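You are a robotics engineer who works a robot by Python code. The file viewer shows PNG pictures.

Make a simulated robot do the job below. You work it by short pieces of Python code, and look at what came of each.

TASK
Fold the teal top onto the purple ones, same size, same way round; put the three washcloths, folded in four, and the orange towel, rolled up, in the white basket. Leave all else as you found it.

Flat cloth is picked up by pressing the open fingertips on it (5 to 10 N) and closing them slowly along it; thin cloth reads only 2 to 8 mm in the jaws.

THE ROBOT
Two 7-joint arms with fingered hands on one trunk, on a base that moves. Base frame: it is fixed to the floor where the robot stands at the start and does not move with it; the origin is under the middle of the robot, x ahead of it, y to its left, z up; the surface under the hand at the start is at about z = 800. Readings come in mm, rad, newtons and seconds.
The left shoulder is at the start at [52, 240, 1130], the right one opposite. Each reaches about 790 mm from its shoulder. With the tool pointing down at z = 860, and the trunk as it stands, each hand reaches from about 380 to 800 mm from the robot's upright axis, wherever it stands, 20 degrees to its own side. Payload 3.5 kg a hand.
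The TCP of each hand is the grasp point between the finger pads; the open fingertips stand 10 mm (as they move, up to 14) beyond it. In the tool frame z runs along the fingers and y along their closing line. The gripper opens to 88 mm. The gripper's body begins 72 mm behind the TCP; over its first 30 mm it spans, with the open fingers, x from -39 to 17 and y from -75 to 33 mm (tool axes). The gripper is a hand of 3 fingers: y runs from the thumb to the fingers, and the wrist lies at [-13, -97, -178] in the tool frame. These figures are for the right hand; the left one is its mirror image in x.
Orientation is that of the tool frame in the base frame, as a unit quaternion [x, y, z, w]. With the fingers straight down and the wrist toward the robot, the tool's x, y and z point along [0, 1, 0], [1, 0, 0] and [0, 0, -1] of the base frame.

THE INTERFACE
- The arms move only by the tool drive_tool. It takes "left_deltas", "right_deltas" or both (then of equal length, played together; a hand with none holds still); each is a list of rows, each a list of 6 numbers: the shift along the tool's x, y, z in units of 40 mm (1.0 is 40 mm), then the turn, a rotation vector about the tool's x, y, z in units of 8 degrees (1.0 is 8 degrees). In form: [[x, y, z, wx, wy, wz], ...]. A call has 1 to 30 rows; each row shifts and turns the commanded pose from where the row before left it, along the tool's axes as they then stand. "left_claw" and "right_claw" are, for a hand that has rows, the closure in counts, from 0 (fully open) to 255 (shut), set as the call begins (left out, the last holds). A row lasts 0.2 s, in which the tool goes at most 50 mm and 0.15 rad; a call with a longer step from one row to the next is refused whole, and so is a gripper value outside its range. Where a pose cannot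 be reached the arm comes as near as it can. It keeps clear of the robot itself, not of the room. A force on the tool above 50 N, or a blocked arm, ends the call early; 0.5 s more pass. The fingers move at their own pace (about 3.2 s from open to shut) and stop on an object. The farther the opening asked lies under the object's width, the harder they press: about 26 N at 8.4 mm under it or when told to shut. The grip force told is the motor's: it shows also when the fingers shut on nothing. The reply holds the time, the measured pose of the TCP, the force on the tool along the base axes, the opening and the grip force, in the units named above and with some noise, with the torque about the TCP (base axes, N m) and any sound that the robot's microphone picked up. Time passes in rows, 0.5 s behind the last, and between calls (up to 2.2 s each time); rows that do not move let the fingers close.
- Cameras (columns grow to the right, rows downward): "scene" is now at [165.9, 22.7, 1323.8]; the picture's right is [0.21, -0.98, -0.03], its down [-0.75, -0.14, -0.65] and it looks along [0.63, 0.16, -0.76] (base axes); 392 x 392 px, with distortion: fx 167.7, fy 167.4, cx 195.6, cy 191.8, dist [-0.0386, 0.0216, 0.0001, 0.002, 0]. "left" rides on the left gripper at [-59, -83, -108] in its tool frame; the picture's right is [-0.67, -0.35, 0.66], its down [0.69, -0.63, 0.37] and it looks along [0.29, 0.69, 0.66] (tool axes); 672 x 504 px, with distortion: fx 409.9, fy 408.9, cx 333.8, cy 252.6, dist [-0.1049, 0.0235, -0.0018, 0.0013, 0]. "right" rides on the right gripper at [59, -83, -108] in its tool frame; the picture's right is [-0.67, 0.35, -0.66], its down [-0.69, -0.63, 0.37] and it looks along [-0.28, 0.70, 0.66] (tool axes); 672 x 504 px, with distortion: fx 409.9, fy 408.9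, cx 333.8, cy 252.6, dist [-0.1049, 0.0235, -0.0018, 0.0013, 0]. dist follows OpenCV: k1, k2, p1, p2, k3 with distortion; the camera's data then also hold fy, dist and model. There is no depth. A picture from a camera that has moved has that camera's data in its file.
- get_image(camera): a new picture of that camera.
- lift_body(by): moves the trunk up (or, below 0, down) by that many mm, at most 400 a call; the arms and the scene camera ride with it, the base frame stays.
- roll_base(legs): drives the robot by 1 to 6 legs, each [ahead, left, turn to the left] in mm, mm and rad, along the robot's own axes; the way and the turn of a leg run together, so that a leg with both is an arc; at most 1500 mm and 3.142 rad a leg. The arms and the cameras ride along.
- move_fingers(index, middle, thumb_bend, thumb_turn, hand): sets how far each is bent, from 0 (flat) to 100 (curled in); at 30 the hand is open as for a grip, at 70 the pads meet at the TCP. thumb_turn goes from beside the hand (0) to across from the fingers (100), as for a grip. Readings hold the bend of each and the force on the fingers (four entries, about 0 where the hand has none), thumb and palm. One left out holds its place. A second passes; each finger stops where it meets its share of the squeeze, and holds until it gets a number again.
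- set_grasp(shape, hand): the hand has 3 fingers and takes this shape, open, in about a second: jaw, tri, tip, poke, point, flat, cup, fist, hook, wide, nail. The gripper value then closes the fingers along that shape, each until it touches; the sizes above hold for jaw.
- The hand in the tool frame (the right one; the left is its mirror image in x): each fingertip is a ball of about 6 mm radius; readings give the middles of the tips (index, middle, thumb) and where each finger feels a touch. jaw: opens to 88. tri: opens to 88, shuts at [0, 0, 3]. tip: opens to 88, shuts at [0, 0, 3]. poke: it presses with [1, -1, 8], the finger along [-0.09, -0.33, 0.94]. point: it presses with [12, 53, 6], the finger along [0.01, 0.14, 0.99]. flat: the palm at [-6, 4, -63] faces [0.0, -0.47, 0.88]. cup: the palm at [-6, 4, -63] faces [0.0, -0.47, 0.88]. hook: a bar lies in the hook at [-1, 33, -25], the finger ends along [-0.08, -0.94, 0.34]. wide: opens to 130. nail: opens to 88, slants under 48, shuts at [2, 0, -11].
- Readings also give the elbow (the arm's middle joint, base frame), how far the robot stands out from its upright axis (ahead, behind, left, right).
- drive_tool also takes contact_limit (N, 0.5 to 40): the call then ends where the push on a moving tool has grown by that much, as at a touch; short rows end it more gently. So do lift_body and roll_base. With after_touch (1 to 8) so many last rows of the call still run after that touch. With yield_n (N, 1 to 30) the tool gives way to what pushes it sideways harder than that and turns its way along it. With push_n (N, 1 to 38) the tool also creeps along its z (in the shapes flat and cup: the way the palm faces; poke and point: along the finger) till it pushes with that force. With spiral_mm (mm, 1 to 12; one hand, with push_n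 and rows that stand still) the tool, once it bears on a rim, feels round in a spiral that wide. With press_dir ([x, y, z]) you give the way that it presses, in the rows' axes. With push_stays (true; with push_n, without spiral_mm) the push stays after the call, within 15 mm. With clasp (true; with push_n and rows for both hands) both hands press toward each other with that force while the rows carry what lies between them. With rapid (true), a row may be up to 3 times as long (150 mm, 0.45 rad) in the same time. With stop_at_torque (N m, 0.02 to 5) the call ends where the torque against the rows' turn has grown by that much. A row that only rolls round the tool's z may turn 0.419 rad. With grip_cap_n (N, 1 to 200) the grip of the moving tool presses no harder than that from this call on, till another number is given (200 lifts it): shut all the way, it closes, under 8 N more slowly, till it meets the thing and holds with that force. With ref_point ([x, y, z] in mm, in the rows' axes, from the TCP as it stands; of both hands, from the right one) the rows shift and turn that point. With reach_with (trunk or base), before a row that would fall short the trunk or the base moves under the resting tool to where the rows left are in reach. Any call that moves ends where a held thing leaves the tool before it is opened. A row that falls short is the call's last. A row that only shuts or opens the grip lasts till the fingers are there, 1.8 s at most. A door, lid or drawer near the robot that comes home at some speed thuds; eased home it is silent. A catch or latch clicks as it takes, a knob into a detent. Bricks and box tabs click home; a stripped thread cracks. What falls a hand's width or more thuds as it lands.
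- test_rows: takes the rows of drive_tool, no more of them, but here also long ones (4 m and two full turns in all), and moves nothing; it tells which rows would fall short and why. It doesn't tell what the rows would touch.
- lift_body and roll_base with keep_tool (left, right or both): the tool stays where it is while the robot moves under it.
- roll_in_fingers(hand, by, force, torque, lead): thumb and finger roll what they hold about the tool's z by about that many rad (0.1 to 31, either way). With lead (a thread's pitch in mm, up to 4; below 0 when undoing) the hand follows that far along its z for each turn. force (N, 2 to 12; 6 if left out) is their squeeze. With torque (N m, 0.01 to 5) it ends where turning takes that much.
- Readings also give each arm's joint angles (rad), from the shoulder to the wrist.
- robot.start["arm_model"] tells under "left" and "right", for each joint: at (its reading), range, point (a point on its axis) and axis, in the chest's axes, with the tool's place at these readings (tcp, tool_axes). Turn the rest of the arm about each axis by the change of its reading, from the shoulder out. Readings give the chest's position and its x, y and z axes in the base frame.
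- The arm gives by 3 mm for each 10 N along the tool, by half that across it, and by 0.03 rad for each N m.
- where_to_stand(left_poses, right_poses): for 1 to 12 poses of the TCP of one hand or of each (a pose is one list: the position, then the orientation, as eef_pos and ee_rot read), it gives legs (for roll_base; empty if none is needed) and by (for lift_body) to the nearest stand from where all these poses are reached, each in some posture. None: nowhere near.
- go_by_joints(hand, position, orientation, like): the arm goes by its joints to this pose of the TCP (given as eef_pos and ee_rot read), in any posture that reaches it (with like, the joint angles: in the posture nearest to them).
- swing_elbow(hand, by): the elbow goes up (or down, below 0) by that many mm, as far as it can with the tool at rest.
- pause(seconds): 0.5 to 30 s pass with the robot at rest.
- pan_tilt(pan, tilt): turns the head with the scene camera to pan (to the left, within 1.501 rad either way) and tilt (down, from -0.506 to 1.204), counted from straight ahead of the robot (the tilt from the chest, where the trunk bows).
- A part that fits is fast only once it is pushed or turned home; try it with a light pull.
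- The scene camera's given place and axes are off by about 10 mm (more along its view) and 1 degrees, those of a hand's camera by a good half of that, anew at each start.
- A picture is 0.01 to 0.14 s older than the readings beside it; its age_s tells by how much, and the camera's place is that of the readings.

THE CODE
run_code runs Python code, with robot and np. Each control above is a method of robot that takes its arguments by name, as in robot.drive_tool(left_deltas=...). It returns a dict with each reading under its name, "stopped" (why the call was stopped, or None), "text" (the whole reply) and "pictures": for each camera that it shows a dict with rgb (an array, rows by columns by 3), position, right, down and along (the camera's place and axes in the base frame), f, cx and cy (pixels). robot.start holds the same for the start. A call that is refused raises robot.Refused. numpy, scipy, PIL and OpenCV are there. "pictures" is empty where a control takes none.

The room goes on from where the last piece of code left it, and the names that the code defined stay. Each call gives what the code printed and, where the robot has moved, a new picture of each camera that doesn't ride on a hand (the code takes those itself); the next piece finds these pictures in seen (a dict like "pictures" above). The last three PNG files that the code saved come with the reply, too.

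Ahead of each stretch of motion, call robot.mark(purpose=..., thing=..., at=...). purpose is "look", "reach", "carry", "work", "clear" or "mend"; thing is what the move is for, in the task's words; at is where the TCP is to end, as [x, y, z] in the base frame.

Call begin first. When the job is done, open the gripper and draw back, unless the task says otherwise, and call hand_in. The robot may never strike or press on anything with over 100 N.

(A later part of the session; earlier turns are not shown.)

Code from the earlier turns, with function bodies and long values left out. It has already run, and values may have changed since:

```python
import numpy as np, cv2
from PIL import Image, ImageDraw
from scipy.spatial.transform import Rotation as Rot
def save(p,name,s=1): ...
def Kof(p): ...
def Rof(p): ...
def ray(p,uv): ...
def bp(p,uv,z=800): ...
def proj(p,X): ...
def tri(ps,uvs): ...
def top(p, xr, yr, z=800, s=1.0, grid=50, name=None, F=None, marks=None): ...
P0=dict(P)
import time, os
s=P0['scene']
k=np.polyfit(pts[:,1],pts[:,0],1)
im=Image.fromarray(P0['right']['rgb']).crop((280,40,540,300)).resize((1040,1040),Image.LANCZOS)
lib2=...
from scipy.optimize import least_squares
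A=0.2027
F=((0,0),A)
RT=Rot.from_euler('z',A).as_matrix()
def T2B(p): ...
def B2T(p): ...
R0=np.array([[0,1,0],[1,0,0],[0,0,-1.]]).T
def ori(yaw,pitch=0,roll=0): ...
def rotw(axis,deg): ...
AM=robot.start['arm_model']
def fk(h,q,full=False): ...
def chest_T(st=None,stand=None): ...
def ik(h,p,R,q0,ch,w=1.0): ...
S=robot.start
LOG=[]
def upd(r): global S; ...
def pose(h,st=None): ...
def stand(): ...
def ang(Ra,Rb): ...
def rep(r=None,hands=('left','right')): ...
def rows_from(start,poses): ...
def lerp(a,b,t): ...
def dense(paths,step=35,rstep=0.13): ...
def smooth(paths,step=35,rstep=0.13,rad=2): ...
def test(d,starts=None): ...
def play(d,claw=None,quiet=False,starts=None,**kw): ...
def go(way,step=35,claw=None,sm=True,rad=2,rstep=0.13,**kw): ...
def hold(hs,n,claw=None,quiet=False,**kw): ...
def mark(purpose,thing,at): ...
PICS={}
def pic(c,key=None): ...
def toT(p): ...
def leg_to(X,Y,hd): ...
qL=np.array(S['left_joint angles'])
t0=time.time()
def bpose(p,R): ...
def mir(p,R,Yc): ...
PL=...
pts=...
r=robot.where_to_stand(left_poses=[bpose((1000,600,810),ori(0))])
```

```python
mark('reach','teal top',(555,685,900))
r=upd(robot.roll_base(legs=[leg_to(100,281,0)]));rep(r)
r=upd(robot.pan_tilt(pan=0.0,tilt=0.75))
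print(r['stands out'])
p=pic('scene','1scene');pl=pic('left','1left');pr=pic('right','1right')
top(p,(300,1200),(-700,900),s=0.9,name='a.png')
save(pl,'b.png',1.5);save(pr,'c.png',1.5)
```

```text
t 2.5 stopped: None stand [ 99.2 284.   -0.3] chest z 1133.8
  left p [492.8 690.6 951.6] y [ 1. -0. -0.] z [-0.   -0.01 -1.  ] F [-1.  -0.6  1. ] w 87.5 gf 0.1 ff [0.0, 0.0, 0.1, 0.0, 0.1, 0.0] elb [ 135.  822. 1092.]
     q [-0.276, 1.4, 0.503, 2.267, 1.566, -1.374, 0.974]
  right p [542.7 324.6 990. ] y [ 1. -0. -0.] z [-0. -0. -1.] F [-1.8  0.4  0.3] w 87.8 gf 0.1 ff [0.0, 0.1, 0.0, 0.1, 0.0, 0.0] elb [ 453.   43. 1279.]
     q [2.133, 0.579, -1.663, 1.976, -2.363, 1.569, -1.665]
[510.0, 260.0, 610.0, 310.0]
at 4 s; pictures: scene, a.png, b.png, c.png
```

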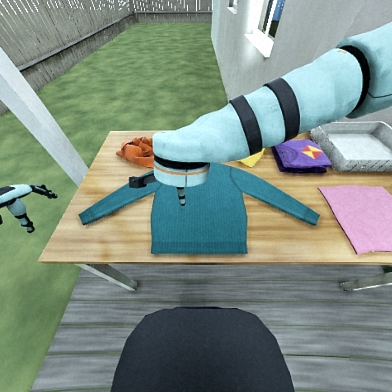

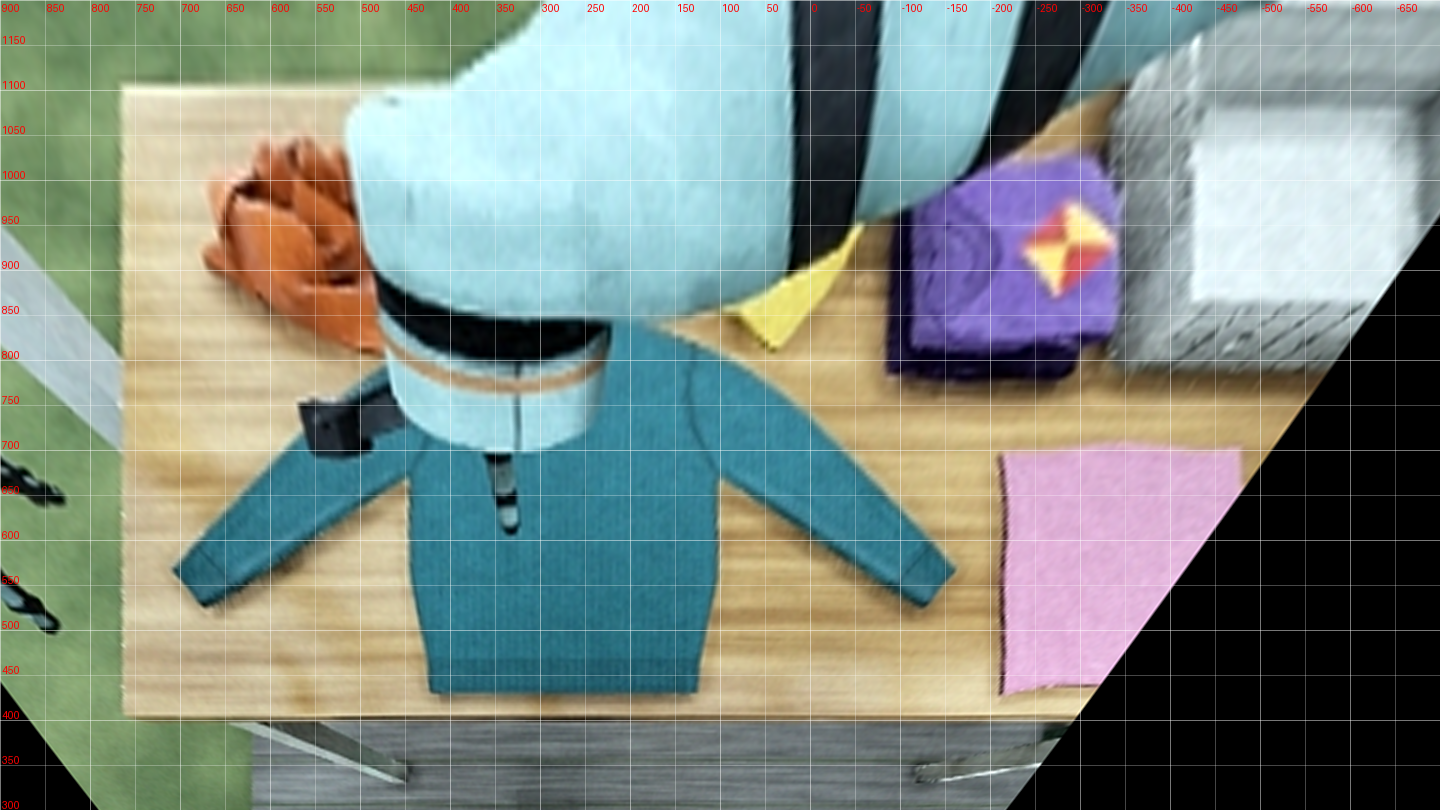

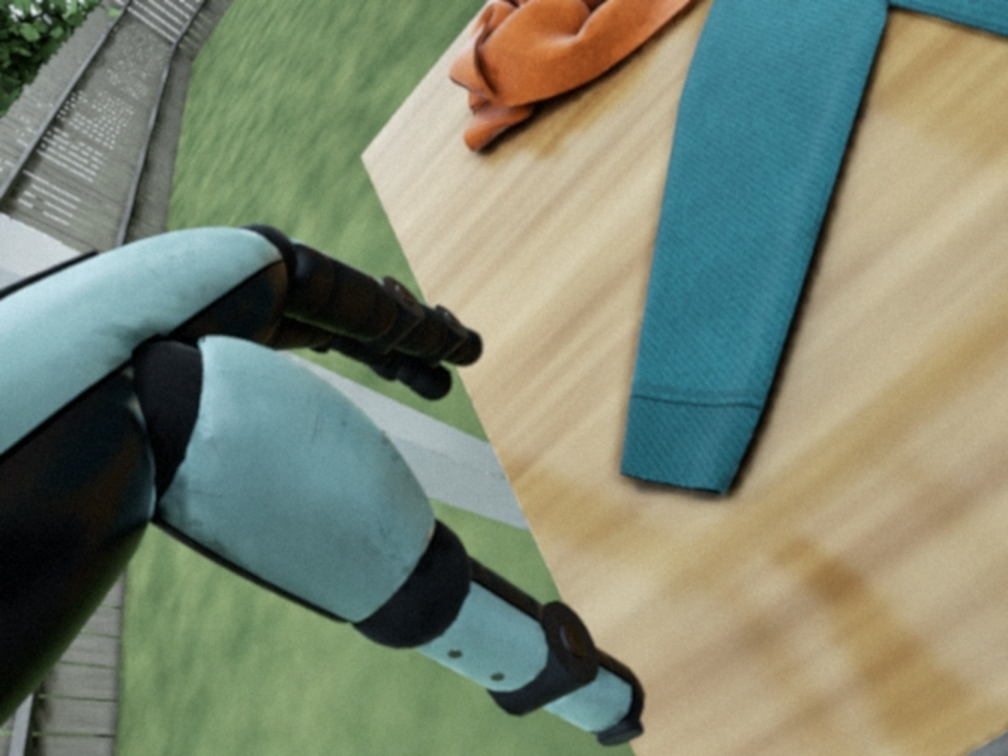

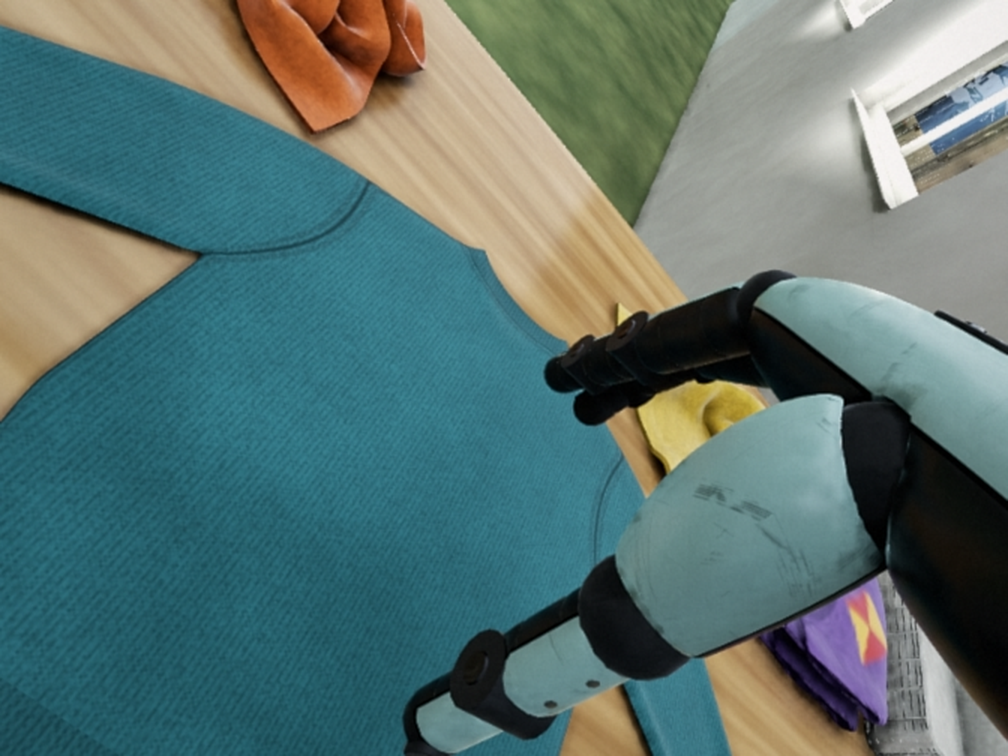

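```python
def crop(p,box,s,name=None,tick=10):
    im=Image.fromarray(np.asarray(p['rgb']).astype(np.uint8)).crop(box).resize((int((box[2]-box[0])*s),int((box[3]-box[1])*s)),Image.BICUBIC)
    d=ImageDraw.Draw(im)
    for u in range(int(np.ceil(box[0]/tick)*tick),box[2],tick):
        x=(u+.5-box[0])*s;d.line([(x,0),(x,6)],fill='red');d.text((x+1,6),str(u),fill='red')
    for v in range(int(np.ceil(box[1]/tick)*tick),box[3],tick):
        y=(v+.5-box[1])*s;d.line([(0,y),(6,y)],fill='red');d.text((8,y-5),str(v),fill='red')
    if name: im.save(name)
    return im
def hcat(ims,name):
    W=sum(i.width for i in ims);H=max(i.height for i in ims);o=Image.new('RGB',(W,H));x=0
    for i in ims:o.paste(i,(x,0));x+=i.width
    o.save(name)
def logo(p,box):
    a=np.asarray(p['rgb']).astype(float)[box[1]:box[3],box[0]:box[2]]
    m=(a[...,0]>a[...,2]+35)&(a[...,0]>120)
    v,u=np.nonzero(m);return (u.mean()+box[0],v.mean()+box[1])
u0=logo(PICS['0right'],(395,130,444,185));u1=logo(PICS['1scene'],(300,143,323,161));u2=logo(PICS['1right'],(560,388,590,445))
print(u0,u1,u2)
print(tri([PICS['0right'],PICS['1scene'],PICS['1right']],[u0,u1,u2]),tri([PICS['0right'],PICS['1scene']],[u0,u1]),tri([PICS['0right'],PICS['1right']],[u0,u2]))
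# cuff corners as table-height check
print(tri([PICS['1left'],PICS['1scene']],[(414,315),(79,215)]),tri([PICS['1left'],PICS['1scene']],[(484,328),(84,224)]))
print(bp(PICS['1left'],[(414,315),(484,328),(592,5)],805),bp(PICS['0right'],[(311,322),(270,343),(123,79)],805),bp(PICS['1right'],[(135,170),(247,121),(322,167),(416,304)],805))
hcat([top(PICS[k],(720,1020),(-340,-40),z=845,s=1.7) for k in ('0right','1scene','1right')],'a.png')
crop(PICS['1scene'],(260,110,392,190),9,'b.png')
```

```text
(np.float64(421.5576208178439), np.float64(159.0771375464684)) (np.float64(311.56115107913666), np.float64(151.33812949640287)) (np.float64(577.9459459459459), np.float64(418.8918918918919))
(array([ 854.24062252, -230.74022754,  850.54013307]), [1.658195917583107, 4.207606541453359, 2.628085901278126]) (array([ 873.85666637, -242.87167368,  839.2288084 ]), [0.6054025947339158, 0.6054025947339261]) (array([ 851.24949603, -230.4119963 ,  850.24567626]), [0.19107134894441788, 0.1910713489443906])
(array([570.11654698, 708.9509976 , 795.763325  ]), [3.9260354183657986, 3.9260354183658186]) (array([530.3146049 , 673.92384315, 795.35650617]), [0.33852526228081703, 0.338525262280795])
[[568.95861408 707.14771288 805.        ]
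 [526.27222906 672.33885373 805.        ]
 [664.98960478 447.70209391 805.        ]] [[ 559.1083702  -156.33999219  805.        ]
 [ 519.22188596 -122.40251631  805.        ]
 [ 663.54554834   99.1092628   805.        ]] [[667.63421442 442.67969752 805.        ]
 [812.17045141 416.43589468 805.        ]
 [854.76134094 321.99527095 805.        ]
 [807.73707083 122.84954346 805.        ]]
at 4 s; pictures: a.png, b.png
```

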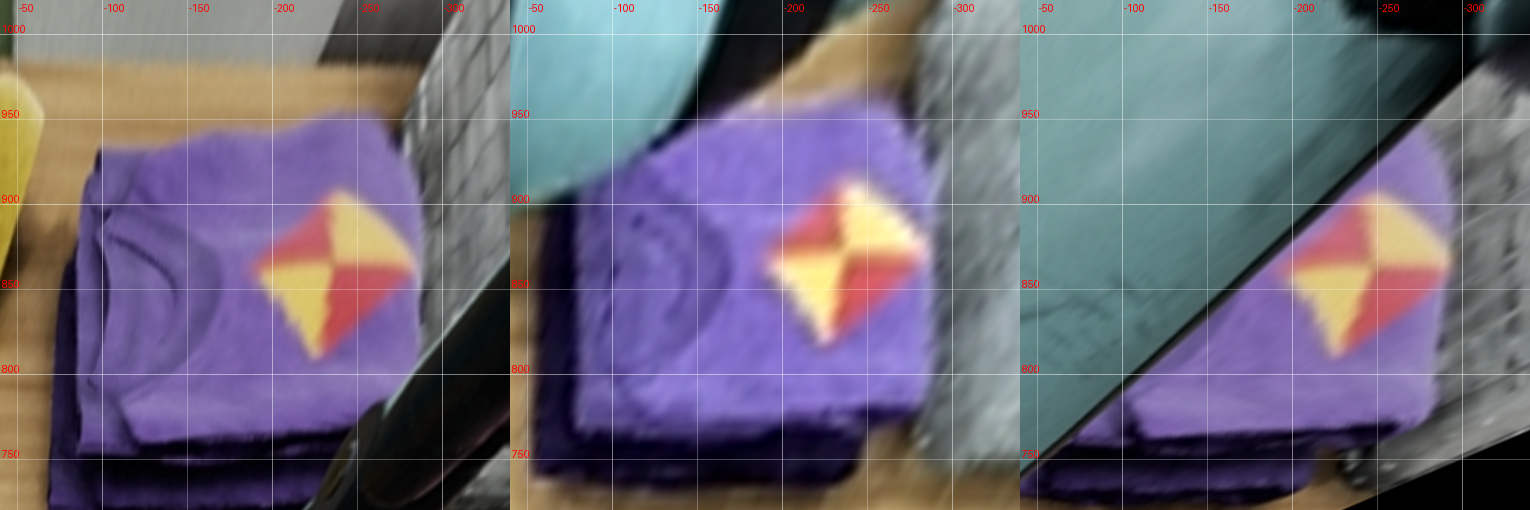

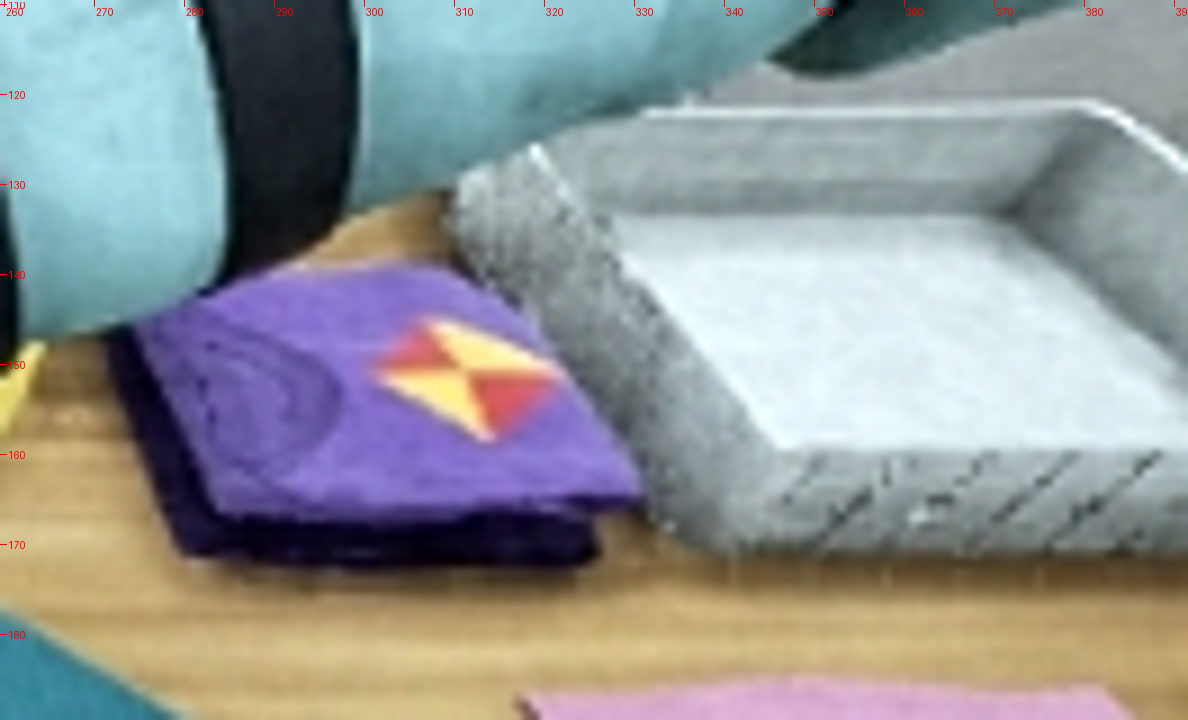

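```python
ch=chest_T()
pR=(535,-145,920);RR=ori(52)
q,e,pts=ik('right',pR,RR,qL,ch,w=0.3);print(q.round(2),e,pts[3].round(0))
b=bpose(pR,RR)
mark('reach','teal top, right cuff',pR)
try:
    r=upd(robot.go_by_joints(hand='right',position=b[:3],orientation=b[3:],like=[float(v) for v in q]));rep(r)
except robot.Refused as ex: print('refused',ex)
way=[pose('left'),((572,660,850),ori(-52)),((572,660,810),ori(-52)),((587,500,930),ori(-55)),((587,300,950),ori(-60)),((587,100,870),ori(-60)),((540,200,910),ori(-35)),((496,290,830),ori(-10,20))]
print(test({'left':way[1:]}))
p=pic('scene','2scene');top(p,(350,1150),(-400,800),s=1.1,name='a.png')
```

```text
[ 0.17  1.32  0.13  1.73  2.21 -1.5  -0.33] 0.025402406440821843 [ 202. -249. 1056.]
t 8.7 stopped: None stand [ 99.2 283.9  -0.3] chest z 1133.7
  left p [492.6 687.7 953. ] y [ 1. -0. -0.] z [-0. -0. -1.] F [-0.4  0.1  0.1] w 87.5 gf 0.0 ff [0.1, 0.0, 0.0, 0.1, 0.0, 0.0] elb [ 136.  821. 1093.]
     q [-0.276, 1.401, 0.501, 2.264, 1.566, -1.37, 0.972]
  right p [ 535.  -145.5  919.2] y [ 0.61  0.79 -0.  ] z [ 0. -0. -1.] F [-0.4 -0.2  0.1] w 87.8 gf 0.0 ff [0.1, 0.1, 0.1, 0.0, 0.1, 0.1] elb [ 199. -251. 1062.]
     q [0.152, 1.342, 0.129, 1.737, 2.22, -1.473, -0.349]
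every row is in reach
left fingertips at the last pose, as now bent (base frame): [[474.0, 381.0, 846.0], [474.0, 395.0, 845.0], [380.0, 383.0, 813.0]]
at 9 s; pictures: scene, a.png
```

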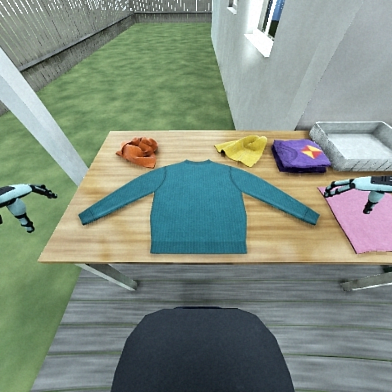

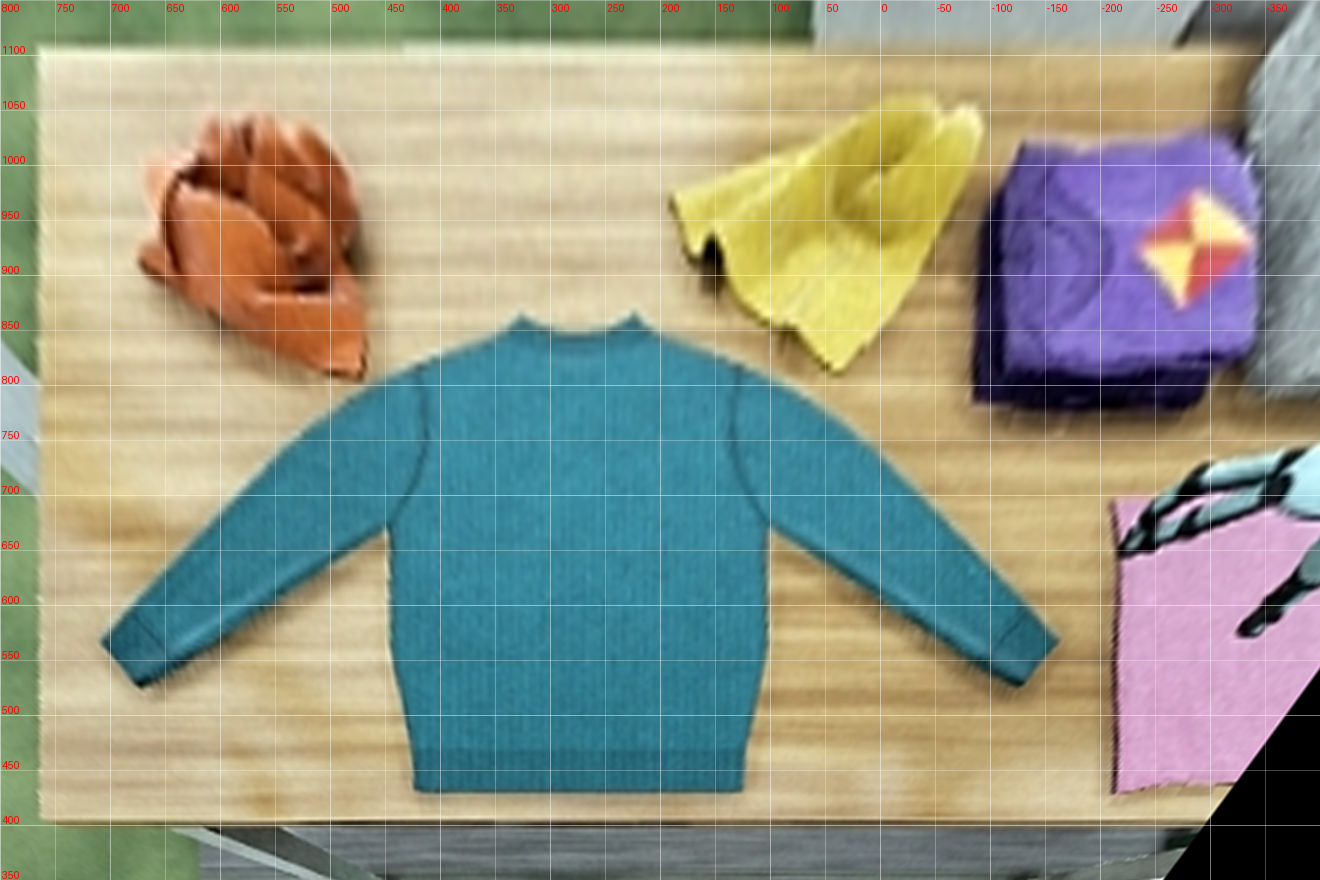

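```python
G=np.array([577,654,0.]);RL=ori(-51)
mark('reach','teal top, left cuff',G+[0,0,812])
r=go({'left':[(G+[-8,4,870],RL),(G+[0,0,832],RL)]},step=30,claw=80)
print(r['left_fingertips'])
save(pic('left','3left'),'a.png',1.5)
p0,R_=pose('left')
r=play({'left':[(np.array([G[0],G[1],z]),RL) for z in np.arange(p0[2]-4,795,-4)]},contact_limit=5)
print(r['left_fingertips'])
save(pic('left'),'b.png',1.5)
```

```text
t 12.0 stopped: None stand [ 99.2 283.9  -0.3] chest z 1134.1
  left p [575.9 655.1 833.2] y [ 0.63 -0.78 -0.  ] z [-0.  0. -1.] F [ 0.6  1.2 -0.2] w 60.5 gf 0.1 ff [0.1, 0.0, 0.0, 0.0, 0.0, 0.0] elb [ 239.  784. 1000.]
     q [0.333, 1.117, -0.131, 1.677, 1.911, -1.354, -0.325]
  | left joints allow a turn about the tool's z of: [3.84, -2.094]
[[-4.5, 35.9, 3.8], [9.2, 35.4, 2.8], [0.3, -37.3, 2.2]]
t 14.0 stopped: stopped in row 7 (left hand): the force on the tool changed by as much as was asked; the commanded pose now lies on the row's line, as far along as the tool got stand [ 99.2 283.9  -0.3] chest z 1134.1
  left p [577.4 653.8 812.2] y [ 0.63 -0.78  0.  ] z [-0. -0. -1.] F [-0.  -0.1  2.1] w 61.0 gf 0.0 ff [0.0, 0.1, 0.0, 0.0, 0.1, 0.0] elb [239. 778. 988.]
     q [0.33, 1.073, -0.148, 1.637, 1.883, -1.33, -0.374]
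  | left joints allow a turn about the tool's z of: [3.84, -3.84] | stopped in row 7 (left hand): the force on the tool changed by as much as was asked; the commanded pose now lies on the row's line, as far along as the tool got
[[-4.5, 35.9, 3.8], [9.2, 35.4, 2.8], [0.3, -37.3, 2.2]]
at 14 s; pictures: scene, a.png, b.png
```

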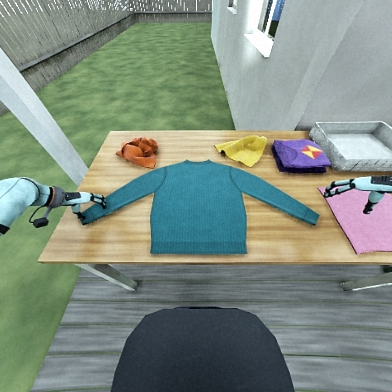

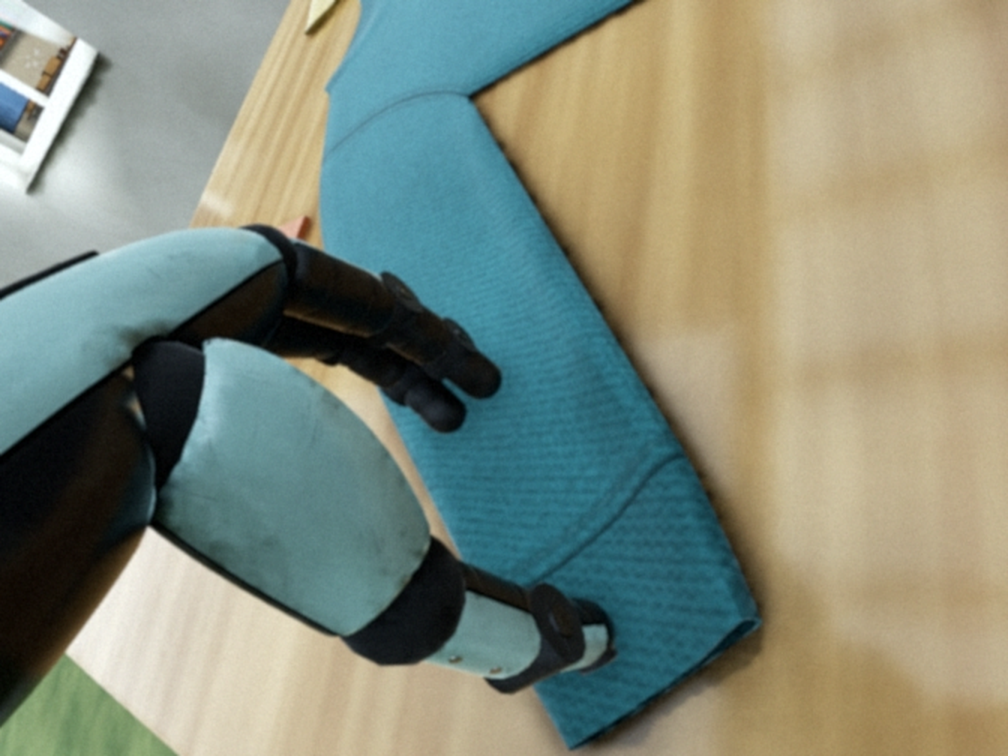

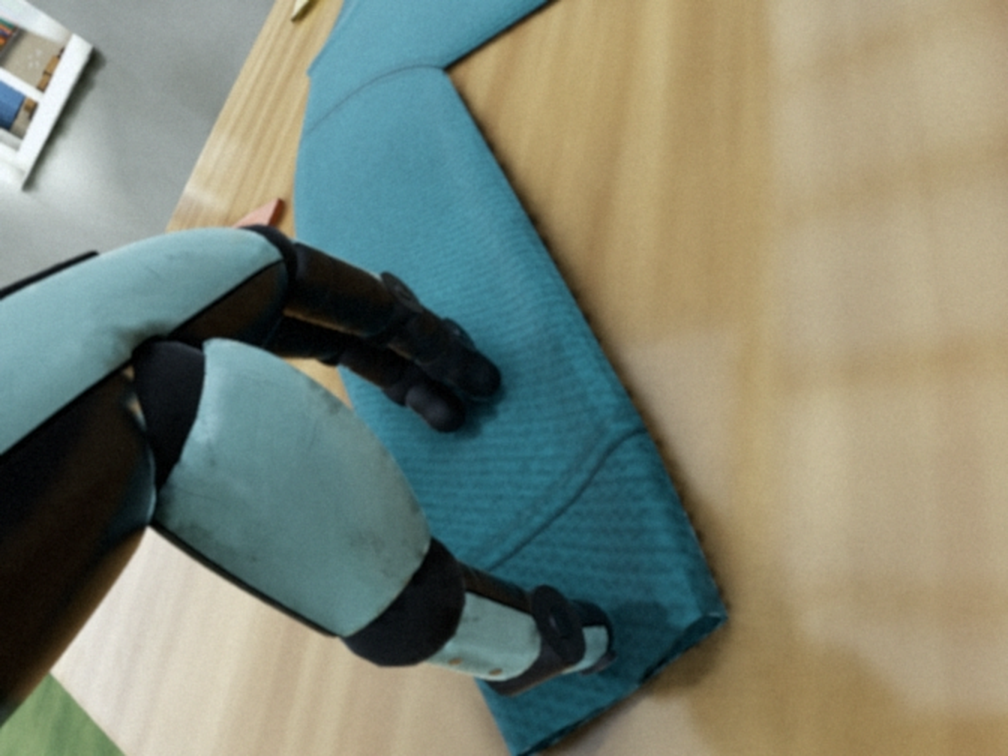

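```python
mark('work','teal top, left cuff',G+[17,-21,810])
r=hold(['left'],3,push_n=7)
rows=[[0,2.8/40,0,0,0,0]]*10+[[0]*6]*4
r=upd(robot.drive_tool(left_deltas=rows,left_claw=255,push_n=7));rep(r,['left']);print(r['left_fingertips'])
save(pic('left'),'b.png',1.5)
```

```text
t 14.9 stopped: None stand [ 99.2 283.9  -0.3] chest z 1134.2
  left p [577.2 653.6 811.5] y [ 0.63 -0.78  0.01] z [ 0.   -0.01 -1.  ] F [0.2 0.7 5.4] w 61.0 gf 0.1 ff [0.0, 0.0, 0.0, 0.0, 0.0, 0.1] elb [239. 778. 987.]
     q [0.33, 1.07, -0.148, 1.635, 1.881, -1.328, -0.377]
  | left joints allow a turn about the tool's z of: [3.84, -3.84]
t 18.1 stopped: None stand [ 99.2 283.9  -0.3] chest z 1134.2
  left p [594.7 632.4 812. ] y [ 0.63 -0.78  0.  ] z [ 0. -0. -1.] F [0.5 1.4 7. ] w 0.0 gf 25.7 ff [0.0, 0.0, 0.0, 0.1, 0.0, 0.0] elb [260. 768. 983.]
     q [0.412, 1.035, -0.209, 1.616, 1.834, -1.333, -0.323]
  | left joints allow a turn about the tool's z of: [3.84, -3.665]
[[-5.0, 1.0, 3.8], [8.6, -0.1, 3.1], [0.5, -13.0, 3.4]]
at 18 s; pictures: scene, b.png
```

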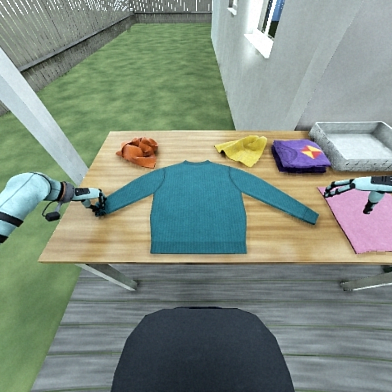

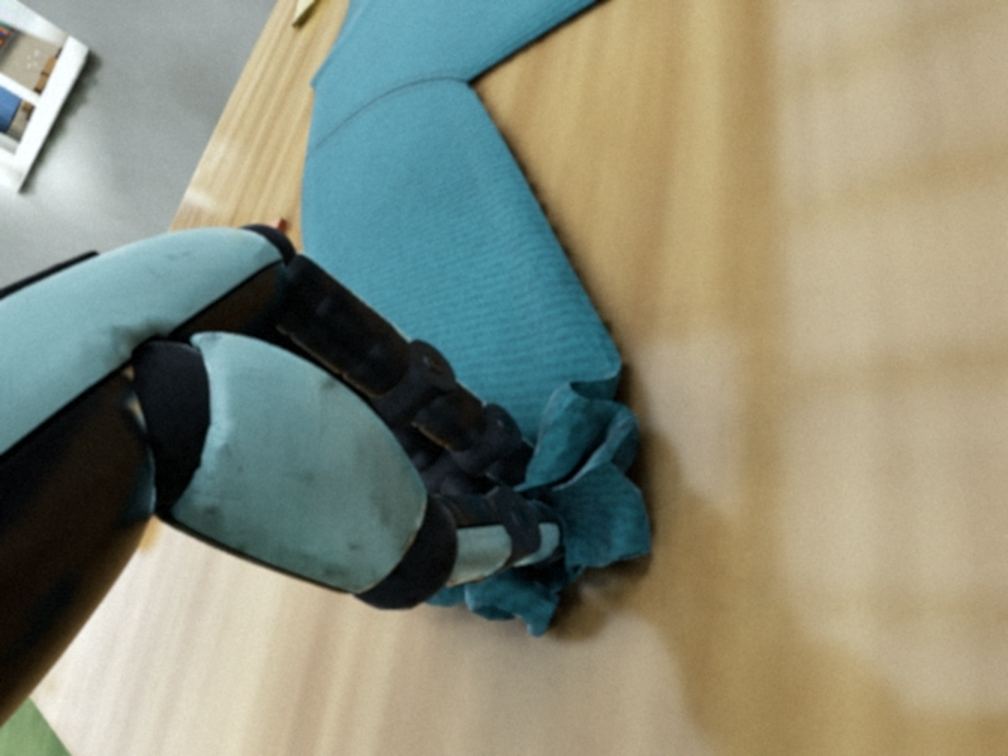

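```python
mark('work','teal top, left sleeve and side',(597,115,870))
r=go({'left':[((596,622,840),RL),((597,560,900),ori(-53))]},step=20,rad=1)
save(pic('left'),'b.png',1.5)
p=pic('scene');crop(p,(0,130,260,270),5,'a.png',tick=20)
```

```text
t 20.4 stopped: None stand [ 99.2 283.9  -0.3] chest z 1134.1
  left p [597.4 559.6 897.3] y [ 0.61 -0.79 -0.  ] z [-0. -0. -1.] F [ 1.4  0.1 -1.1] w 0.0 gf 26.2 ff [0.1, 0.1, 0.2, 0.0, 0.0, 0.0] elb [ 295.  773. 1021.]
     q [0.602, 1.121, -0.307, 1.84, 1.855, -1.414, 0.037]
  | left joints allow a turn about the tool's z of: [1.571, -1.92]
at 22 s; pictures: scene, b.png, a.png
```

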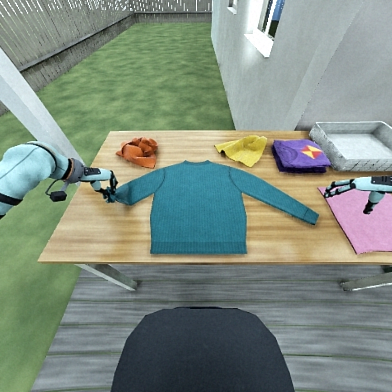

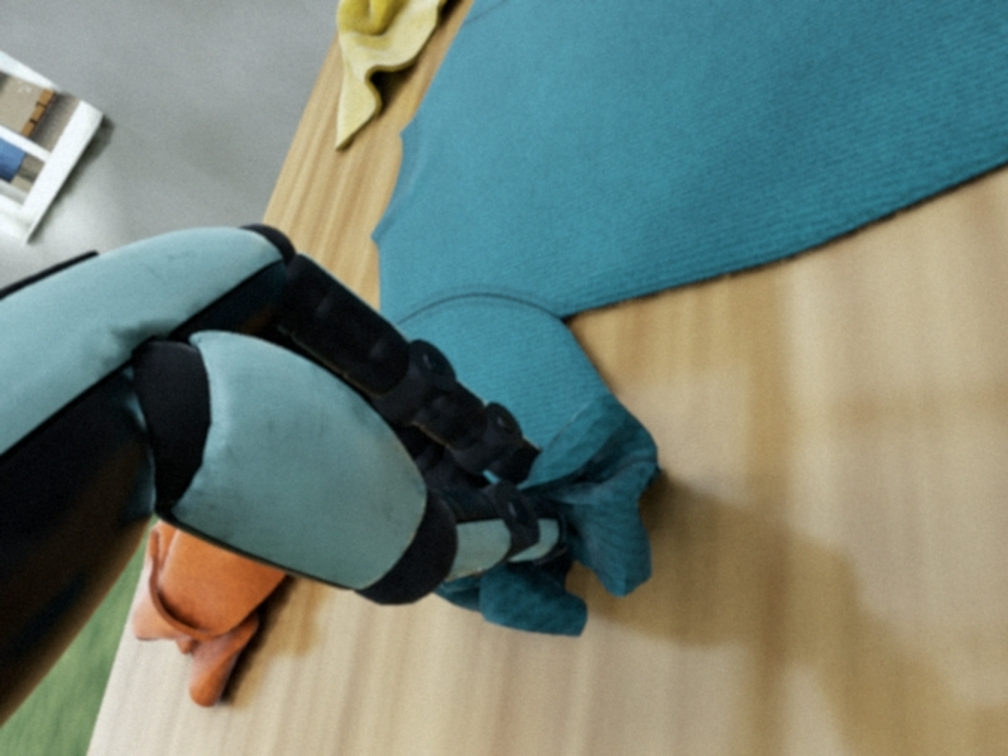

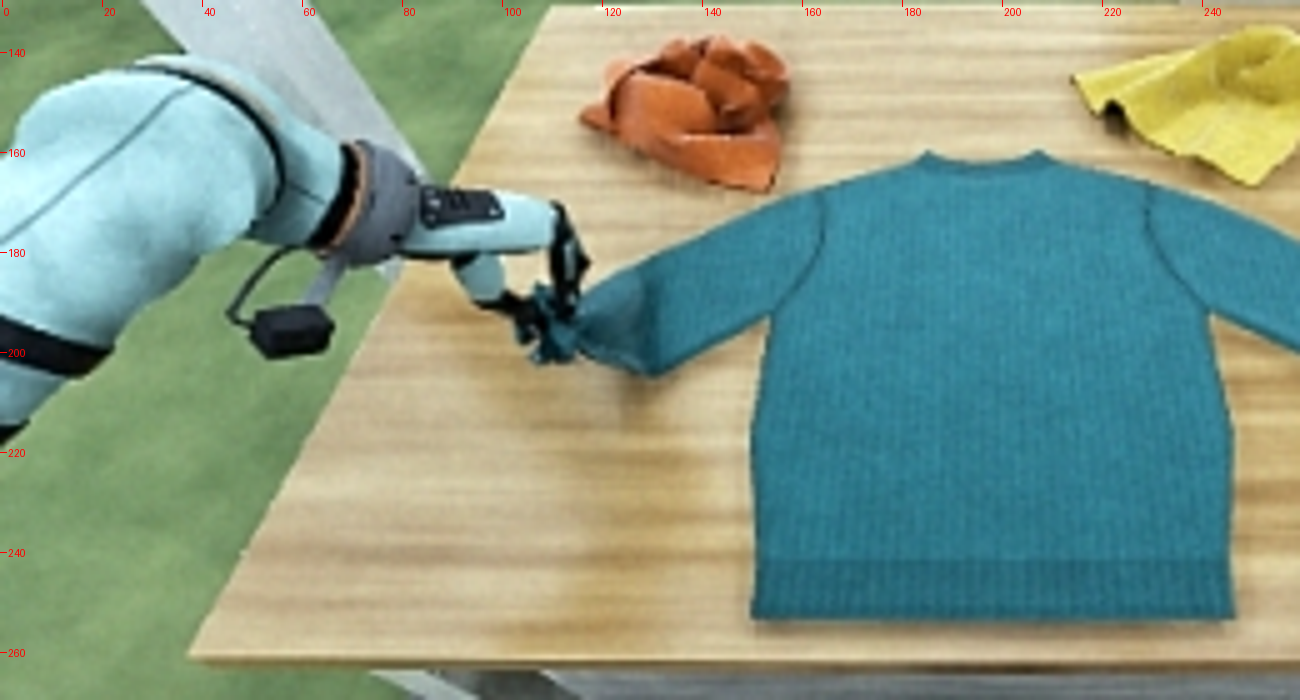

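```python
r=go({'left':[((597,460,975),ori(-56)),((597,366,1005),ori(-58)),((597,260,960),ori(-60)),((597,150,890),ori(-60))]},step=32,rad=2)
save(pic('left'),'b.png',1.5);save(pic('right'),'c.png',1.5)
p=pic('scene');top(p,(380,900),(-50,600),z=805,s=1.8,name='a.png')
```

```text
t 26.9 stopped: None stand [ 99.2 283.9  -0.3] chest z 1134.0
  left p [595.6 150.  889.9] y [ 0.5  -0.87 -0.  ] z [ 0.  0. -1.] F [0.8 0.9 0.2] w 0.0 gf 25.9 ff [0.0, 0.0, 0.0, 0.1, 0.1, 0.0] elb [ 449.  503. 1009.]
     q [1.251, 0.244, -0.913, 1.48, 1.299, -1.428, 0.644]
  | left joints allow a turn about the tool's z of: [1.222, -1.571]
at 27 s; pictures: scene, b.png, c.png, a.png
```

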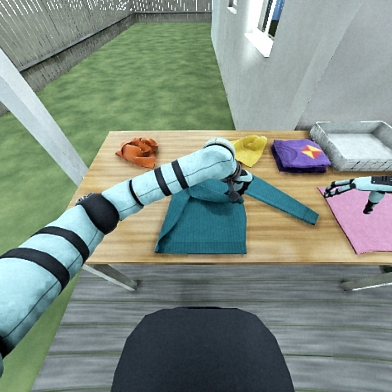

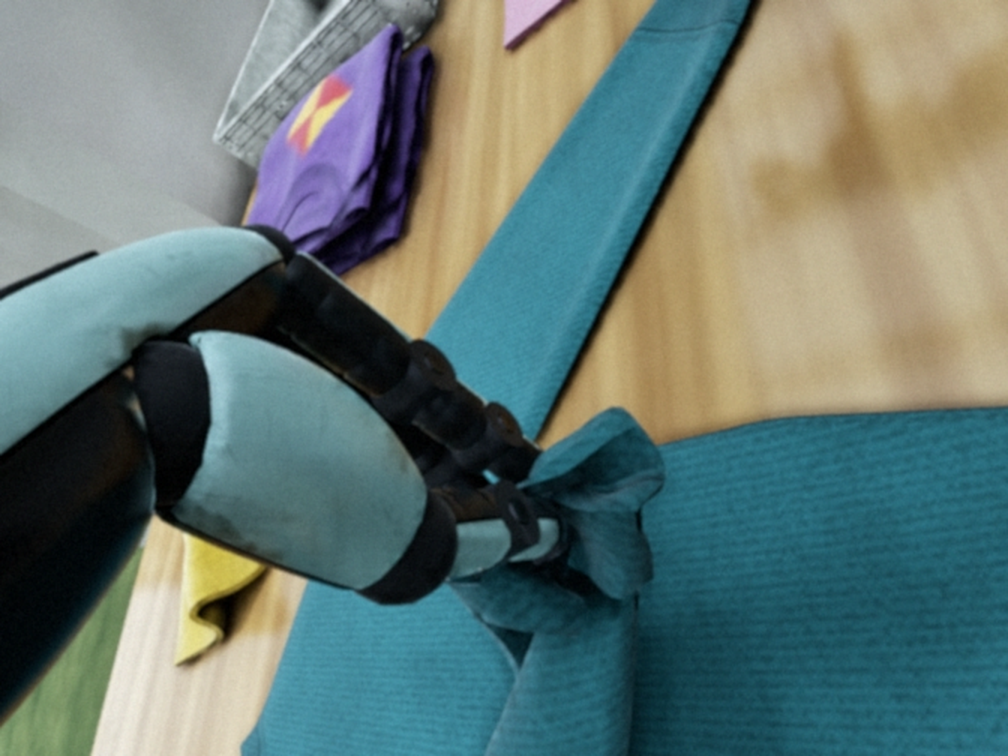

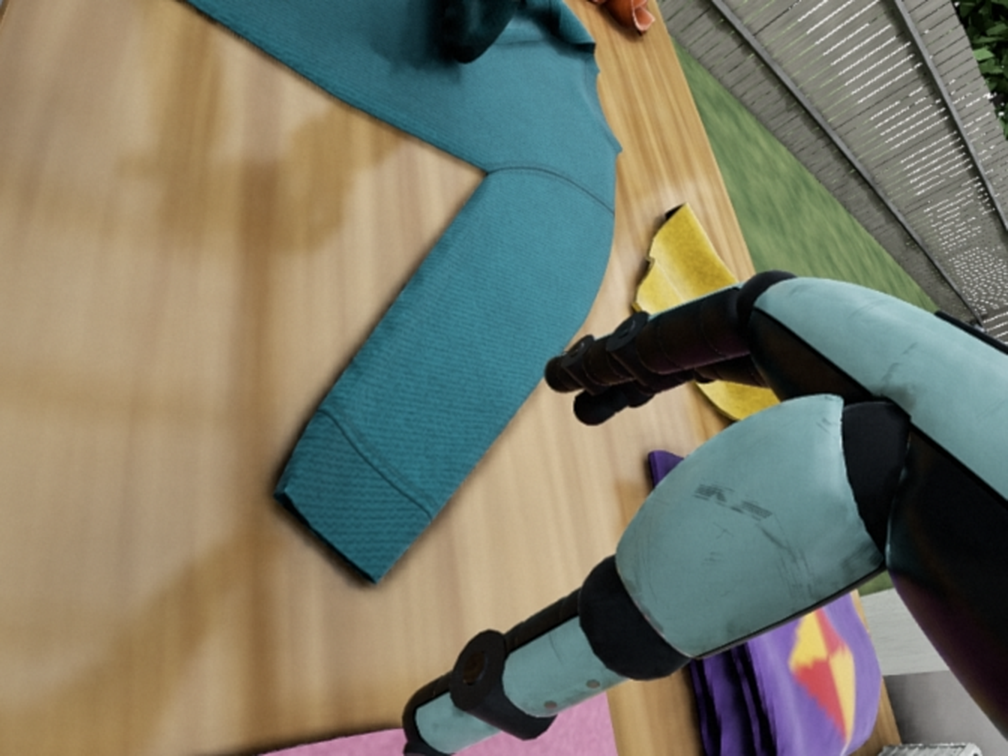

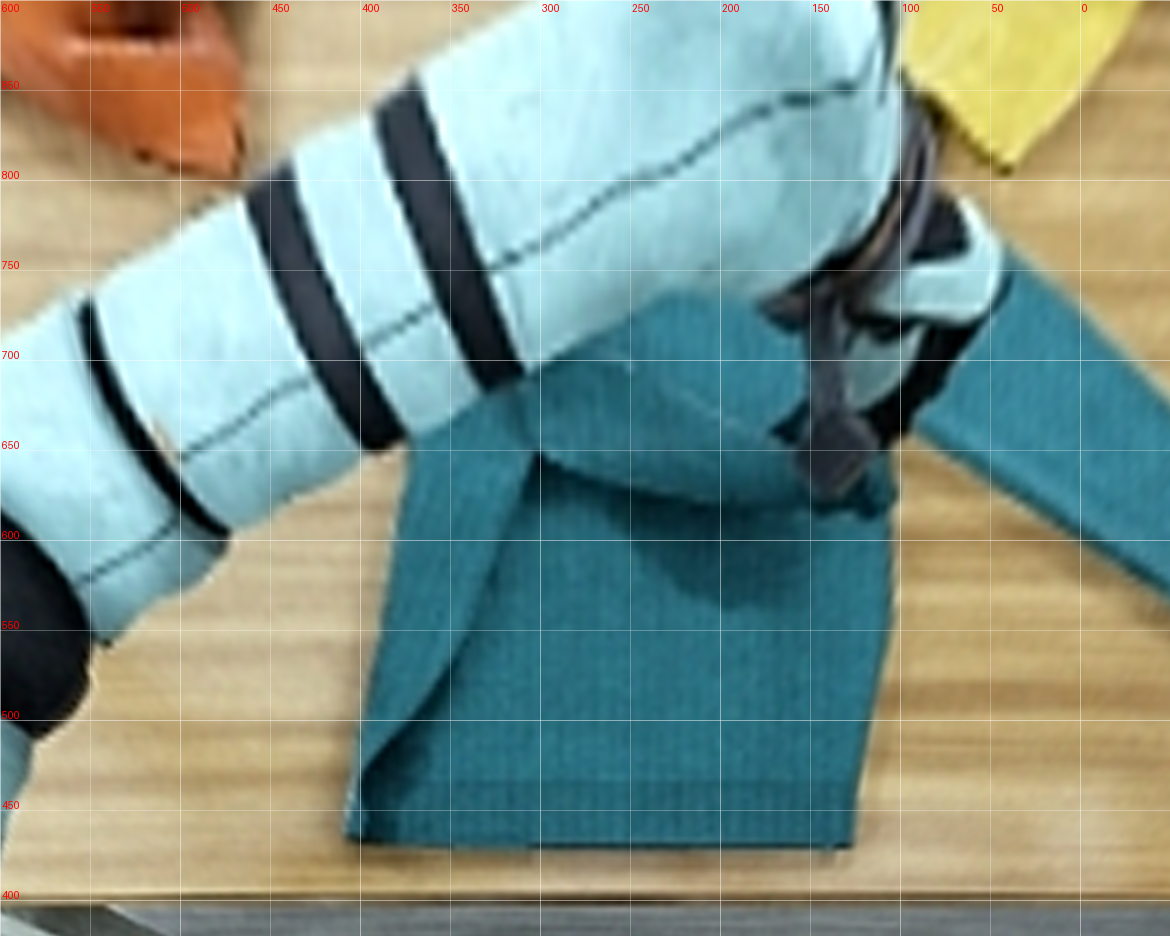

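```python
pr=pic('right');crop(pr,(240,0,460,130),6,'a.png',tick=20)
top(pr,(600,900),(50,450),z=806,s=2.5,name='b.png')
print(bp(pr,[(397,29),(398,48),(414,101)],808))
```

```text
[[859.74732098 362.83061099 808.        ]
 [845.87856149 310.74059971 808.        ]
 [848.39005341 208.38393084 808.        ]]
at 27 s; pictures: a.png, b.png
```

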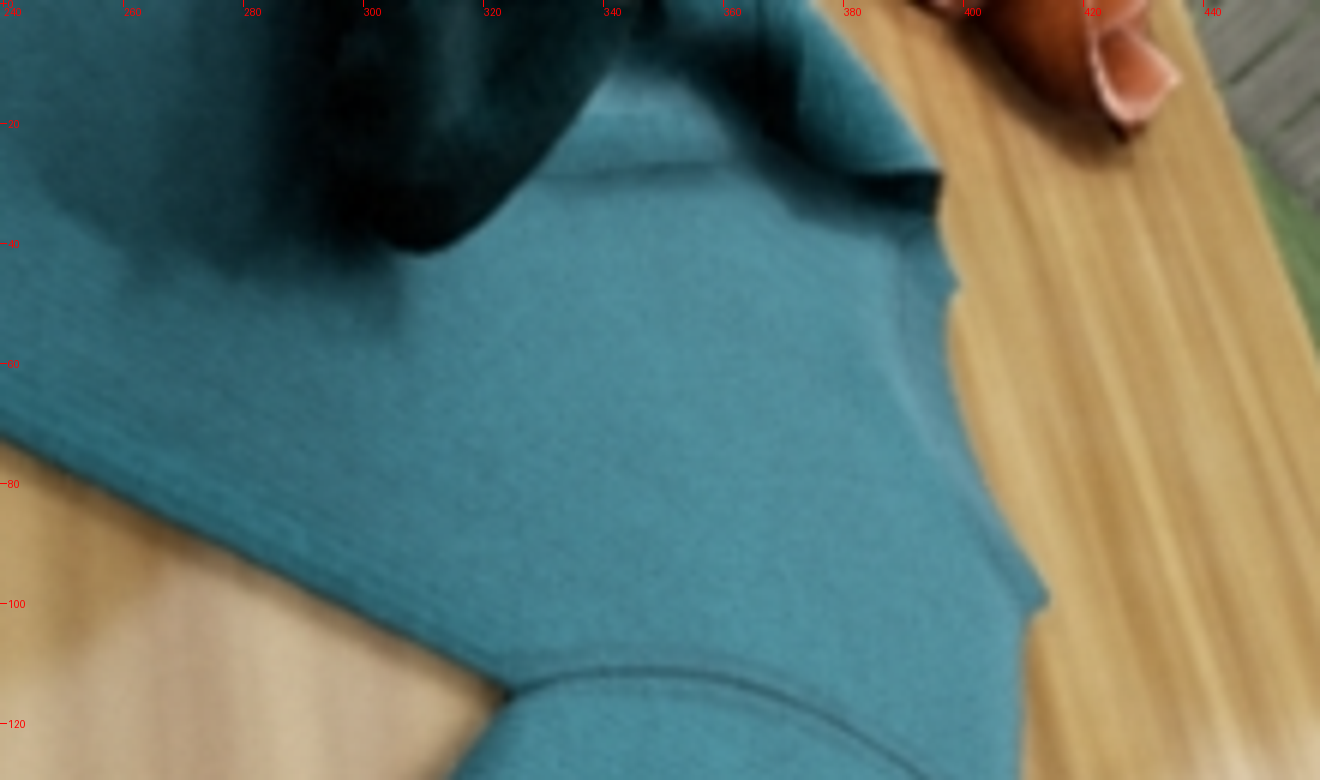

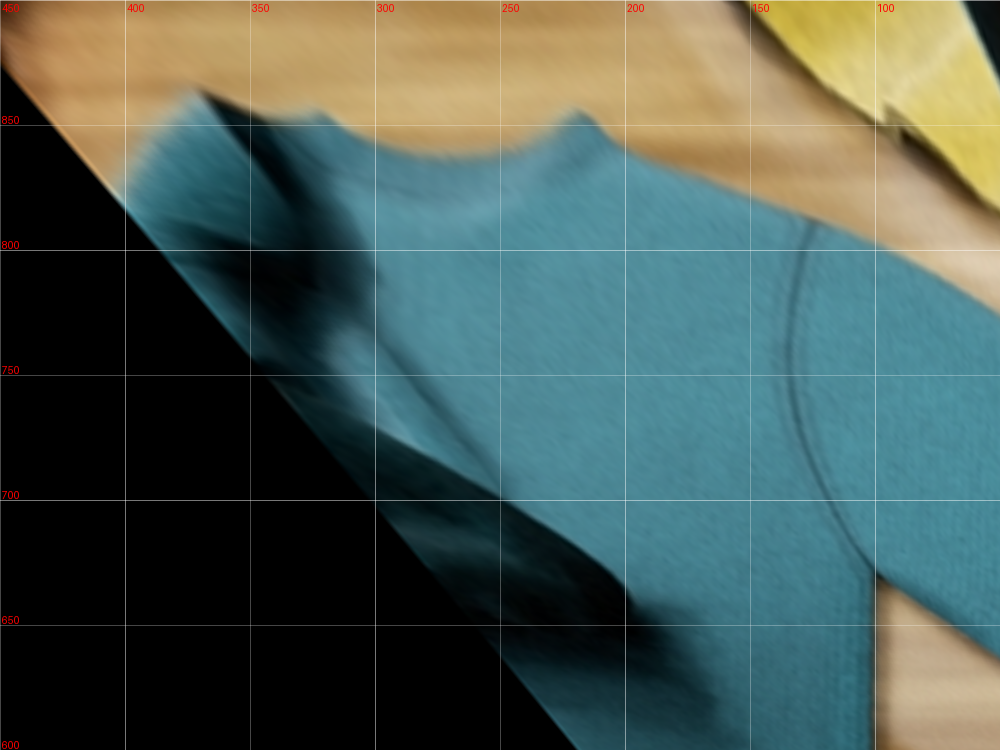

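```python
way=[((650,116,886),ori(-60))]
print(test({'left':way+[((590,195,895),ori(-42,5)),((530,270,870),ori(-22,15)),((505,290,835),ori(-15,20))]}))
r=go({'left':way},step=22,rad=1)
p=pic('scene');top(p,(380,900),(50,500),z=805,s=1.8,name='a.png')
```

```text
every row is in reach
left fingertips at the last pose, as now bent (base frame): [[439.0, 380.0, 832.0], [438.0, 395.0, 832.0], [426.0, 386.0, 828.0]]
t 28.5 stopped: None stand [ 99.2 283.9  -0.3] chest z 1134.0
  left p [649.7 115.6 885.9] y [ 0.5  -0.87  0.  ] z [-0. -0. -1.] F [ 1.7  0.7 -1.2] w 0.0 gf 26.1 ff [0.0, 0.1, 0.0, 0.0, 0.1, 0.0] elb [ 452.  447. 1034.]
     q [1.37, 0.086, -0.867, 1.061, 1.325, -1.283, 0.38]
  | left joints allow a turn about the tool's z of: [0.524, -1.222]
at 29 s; pictures: scene, a.png
```

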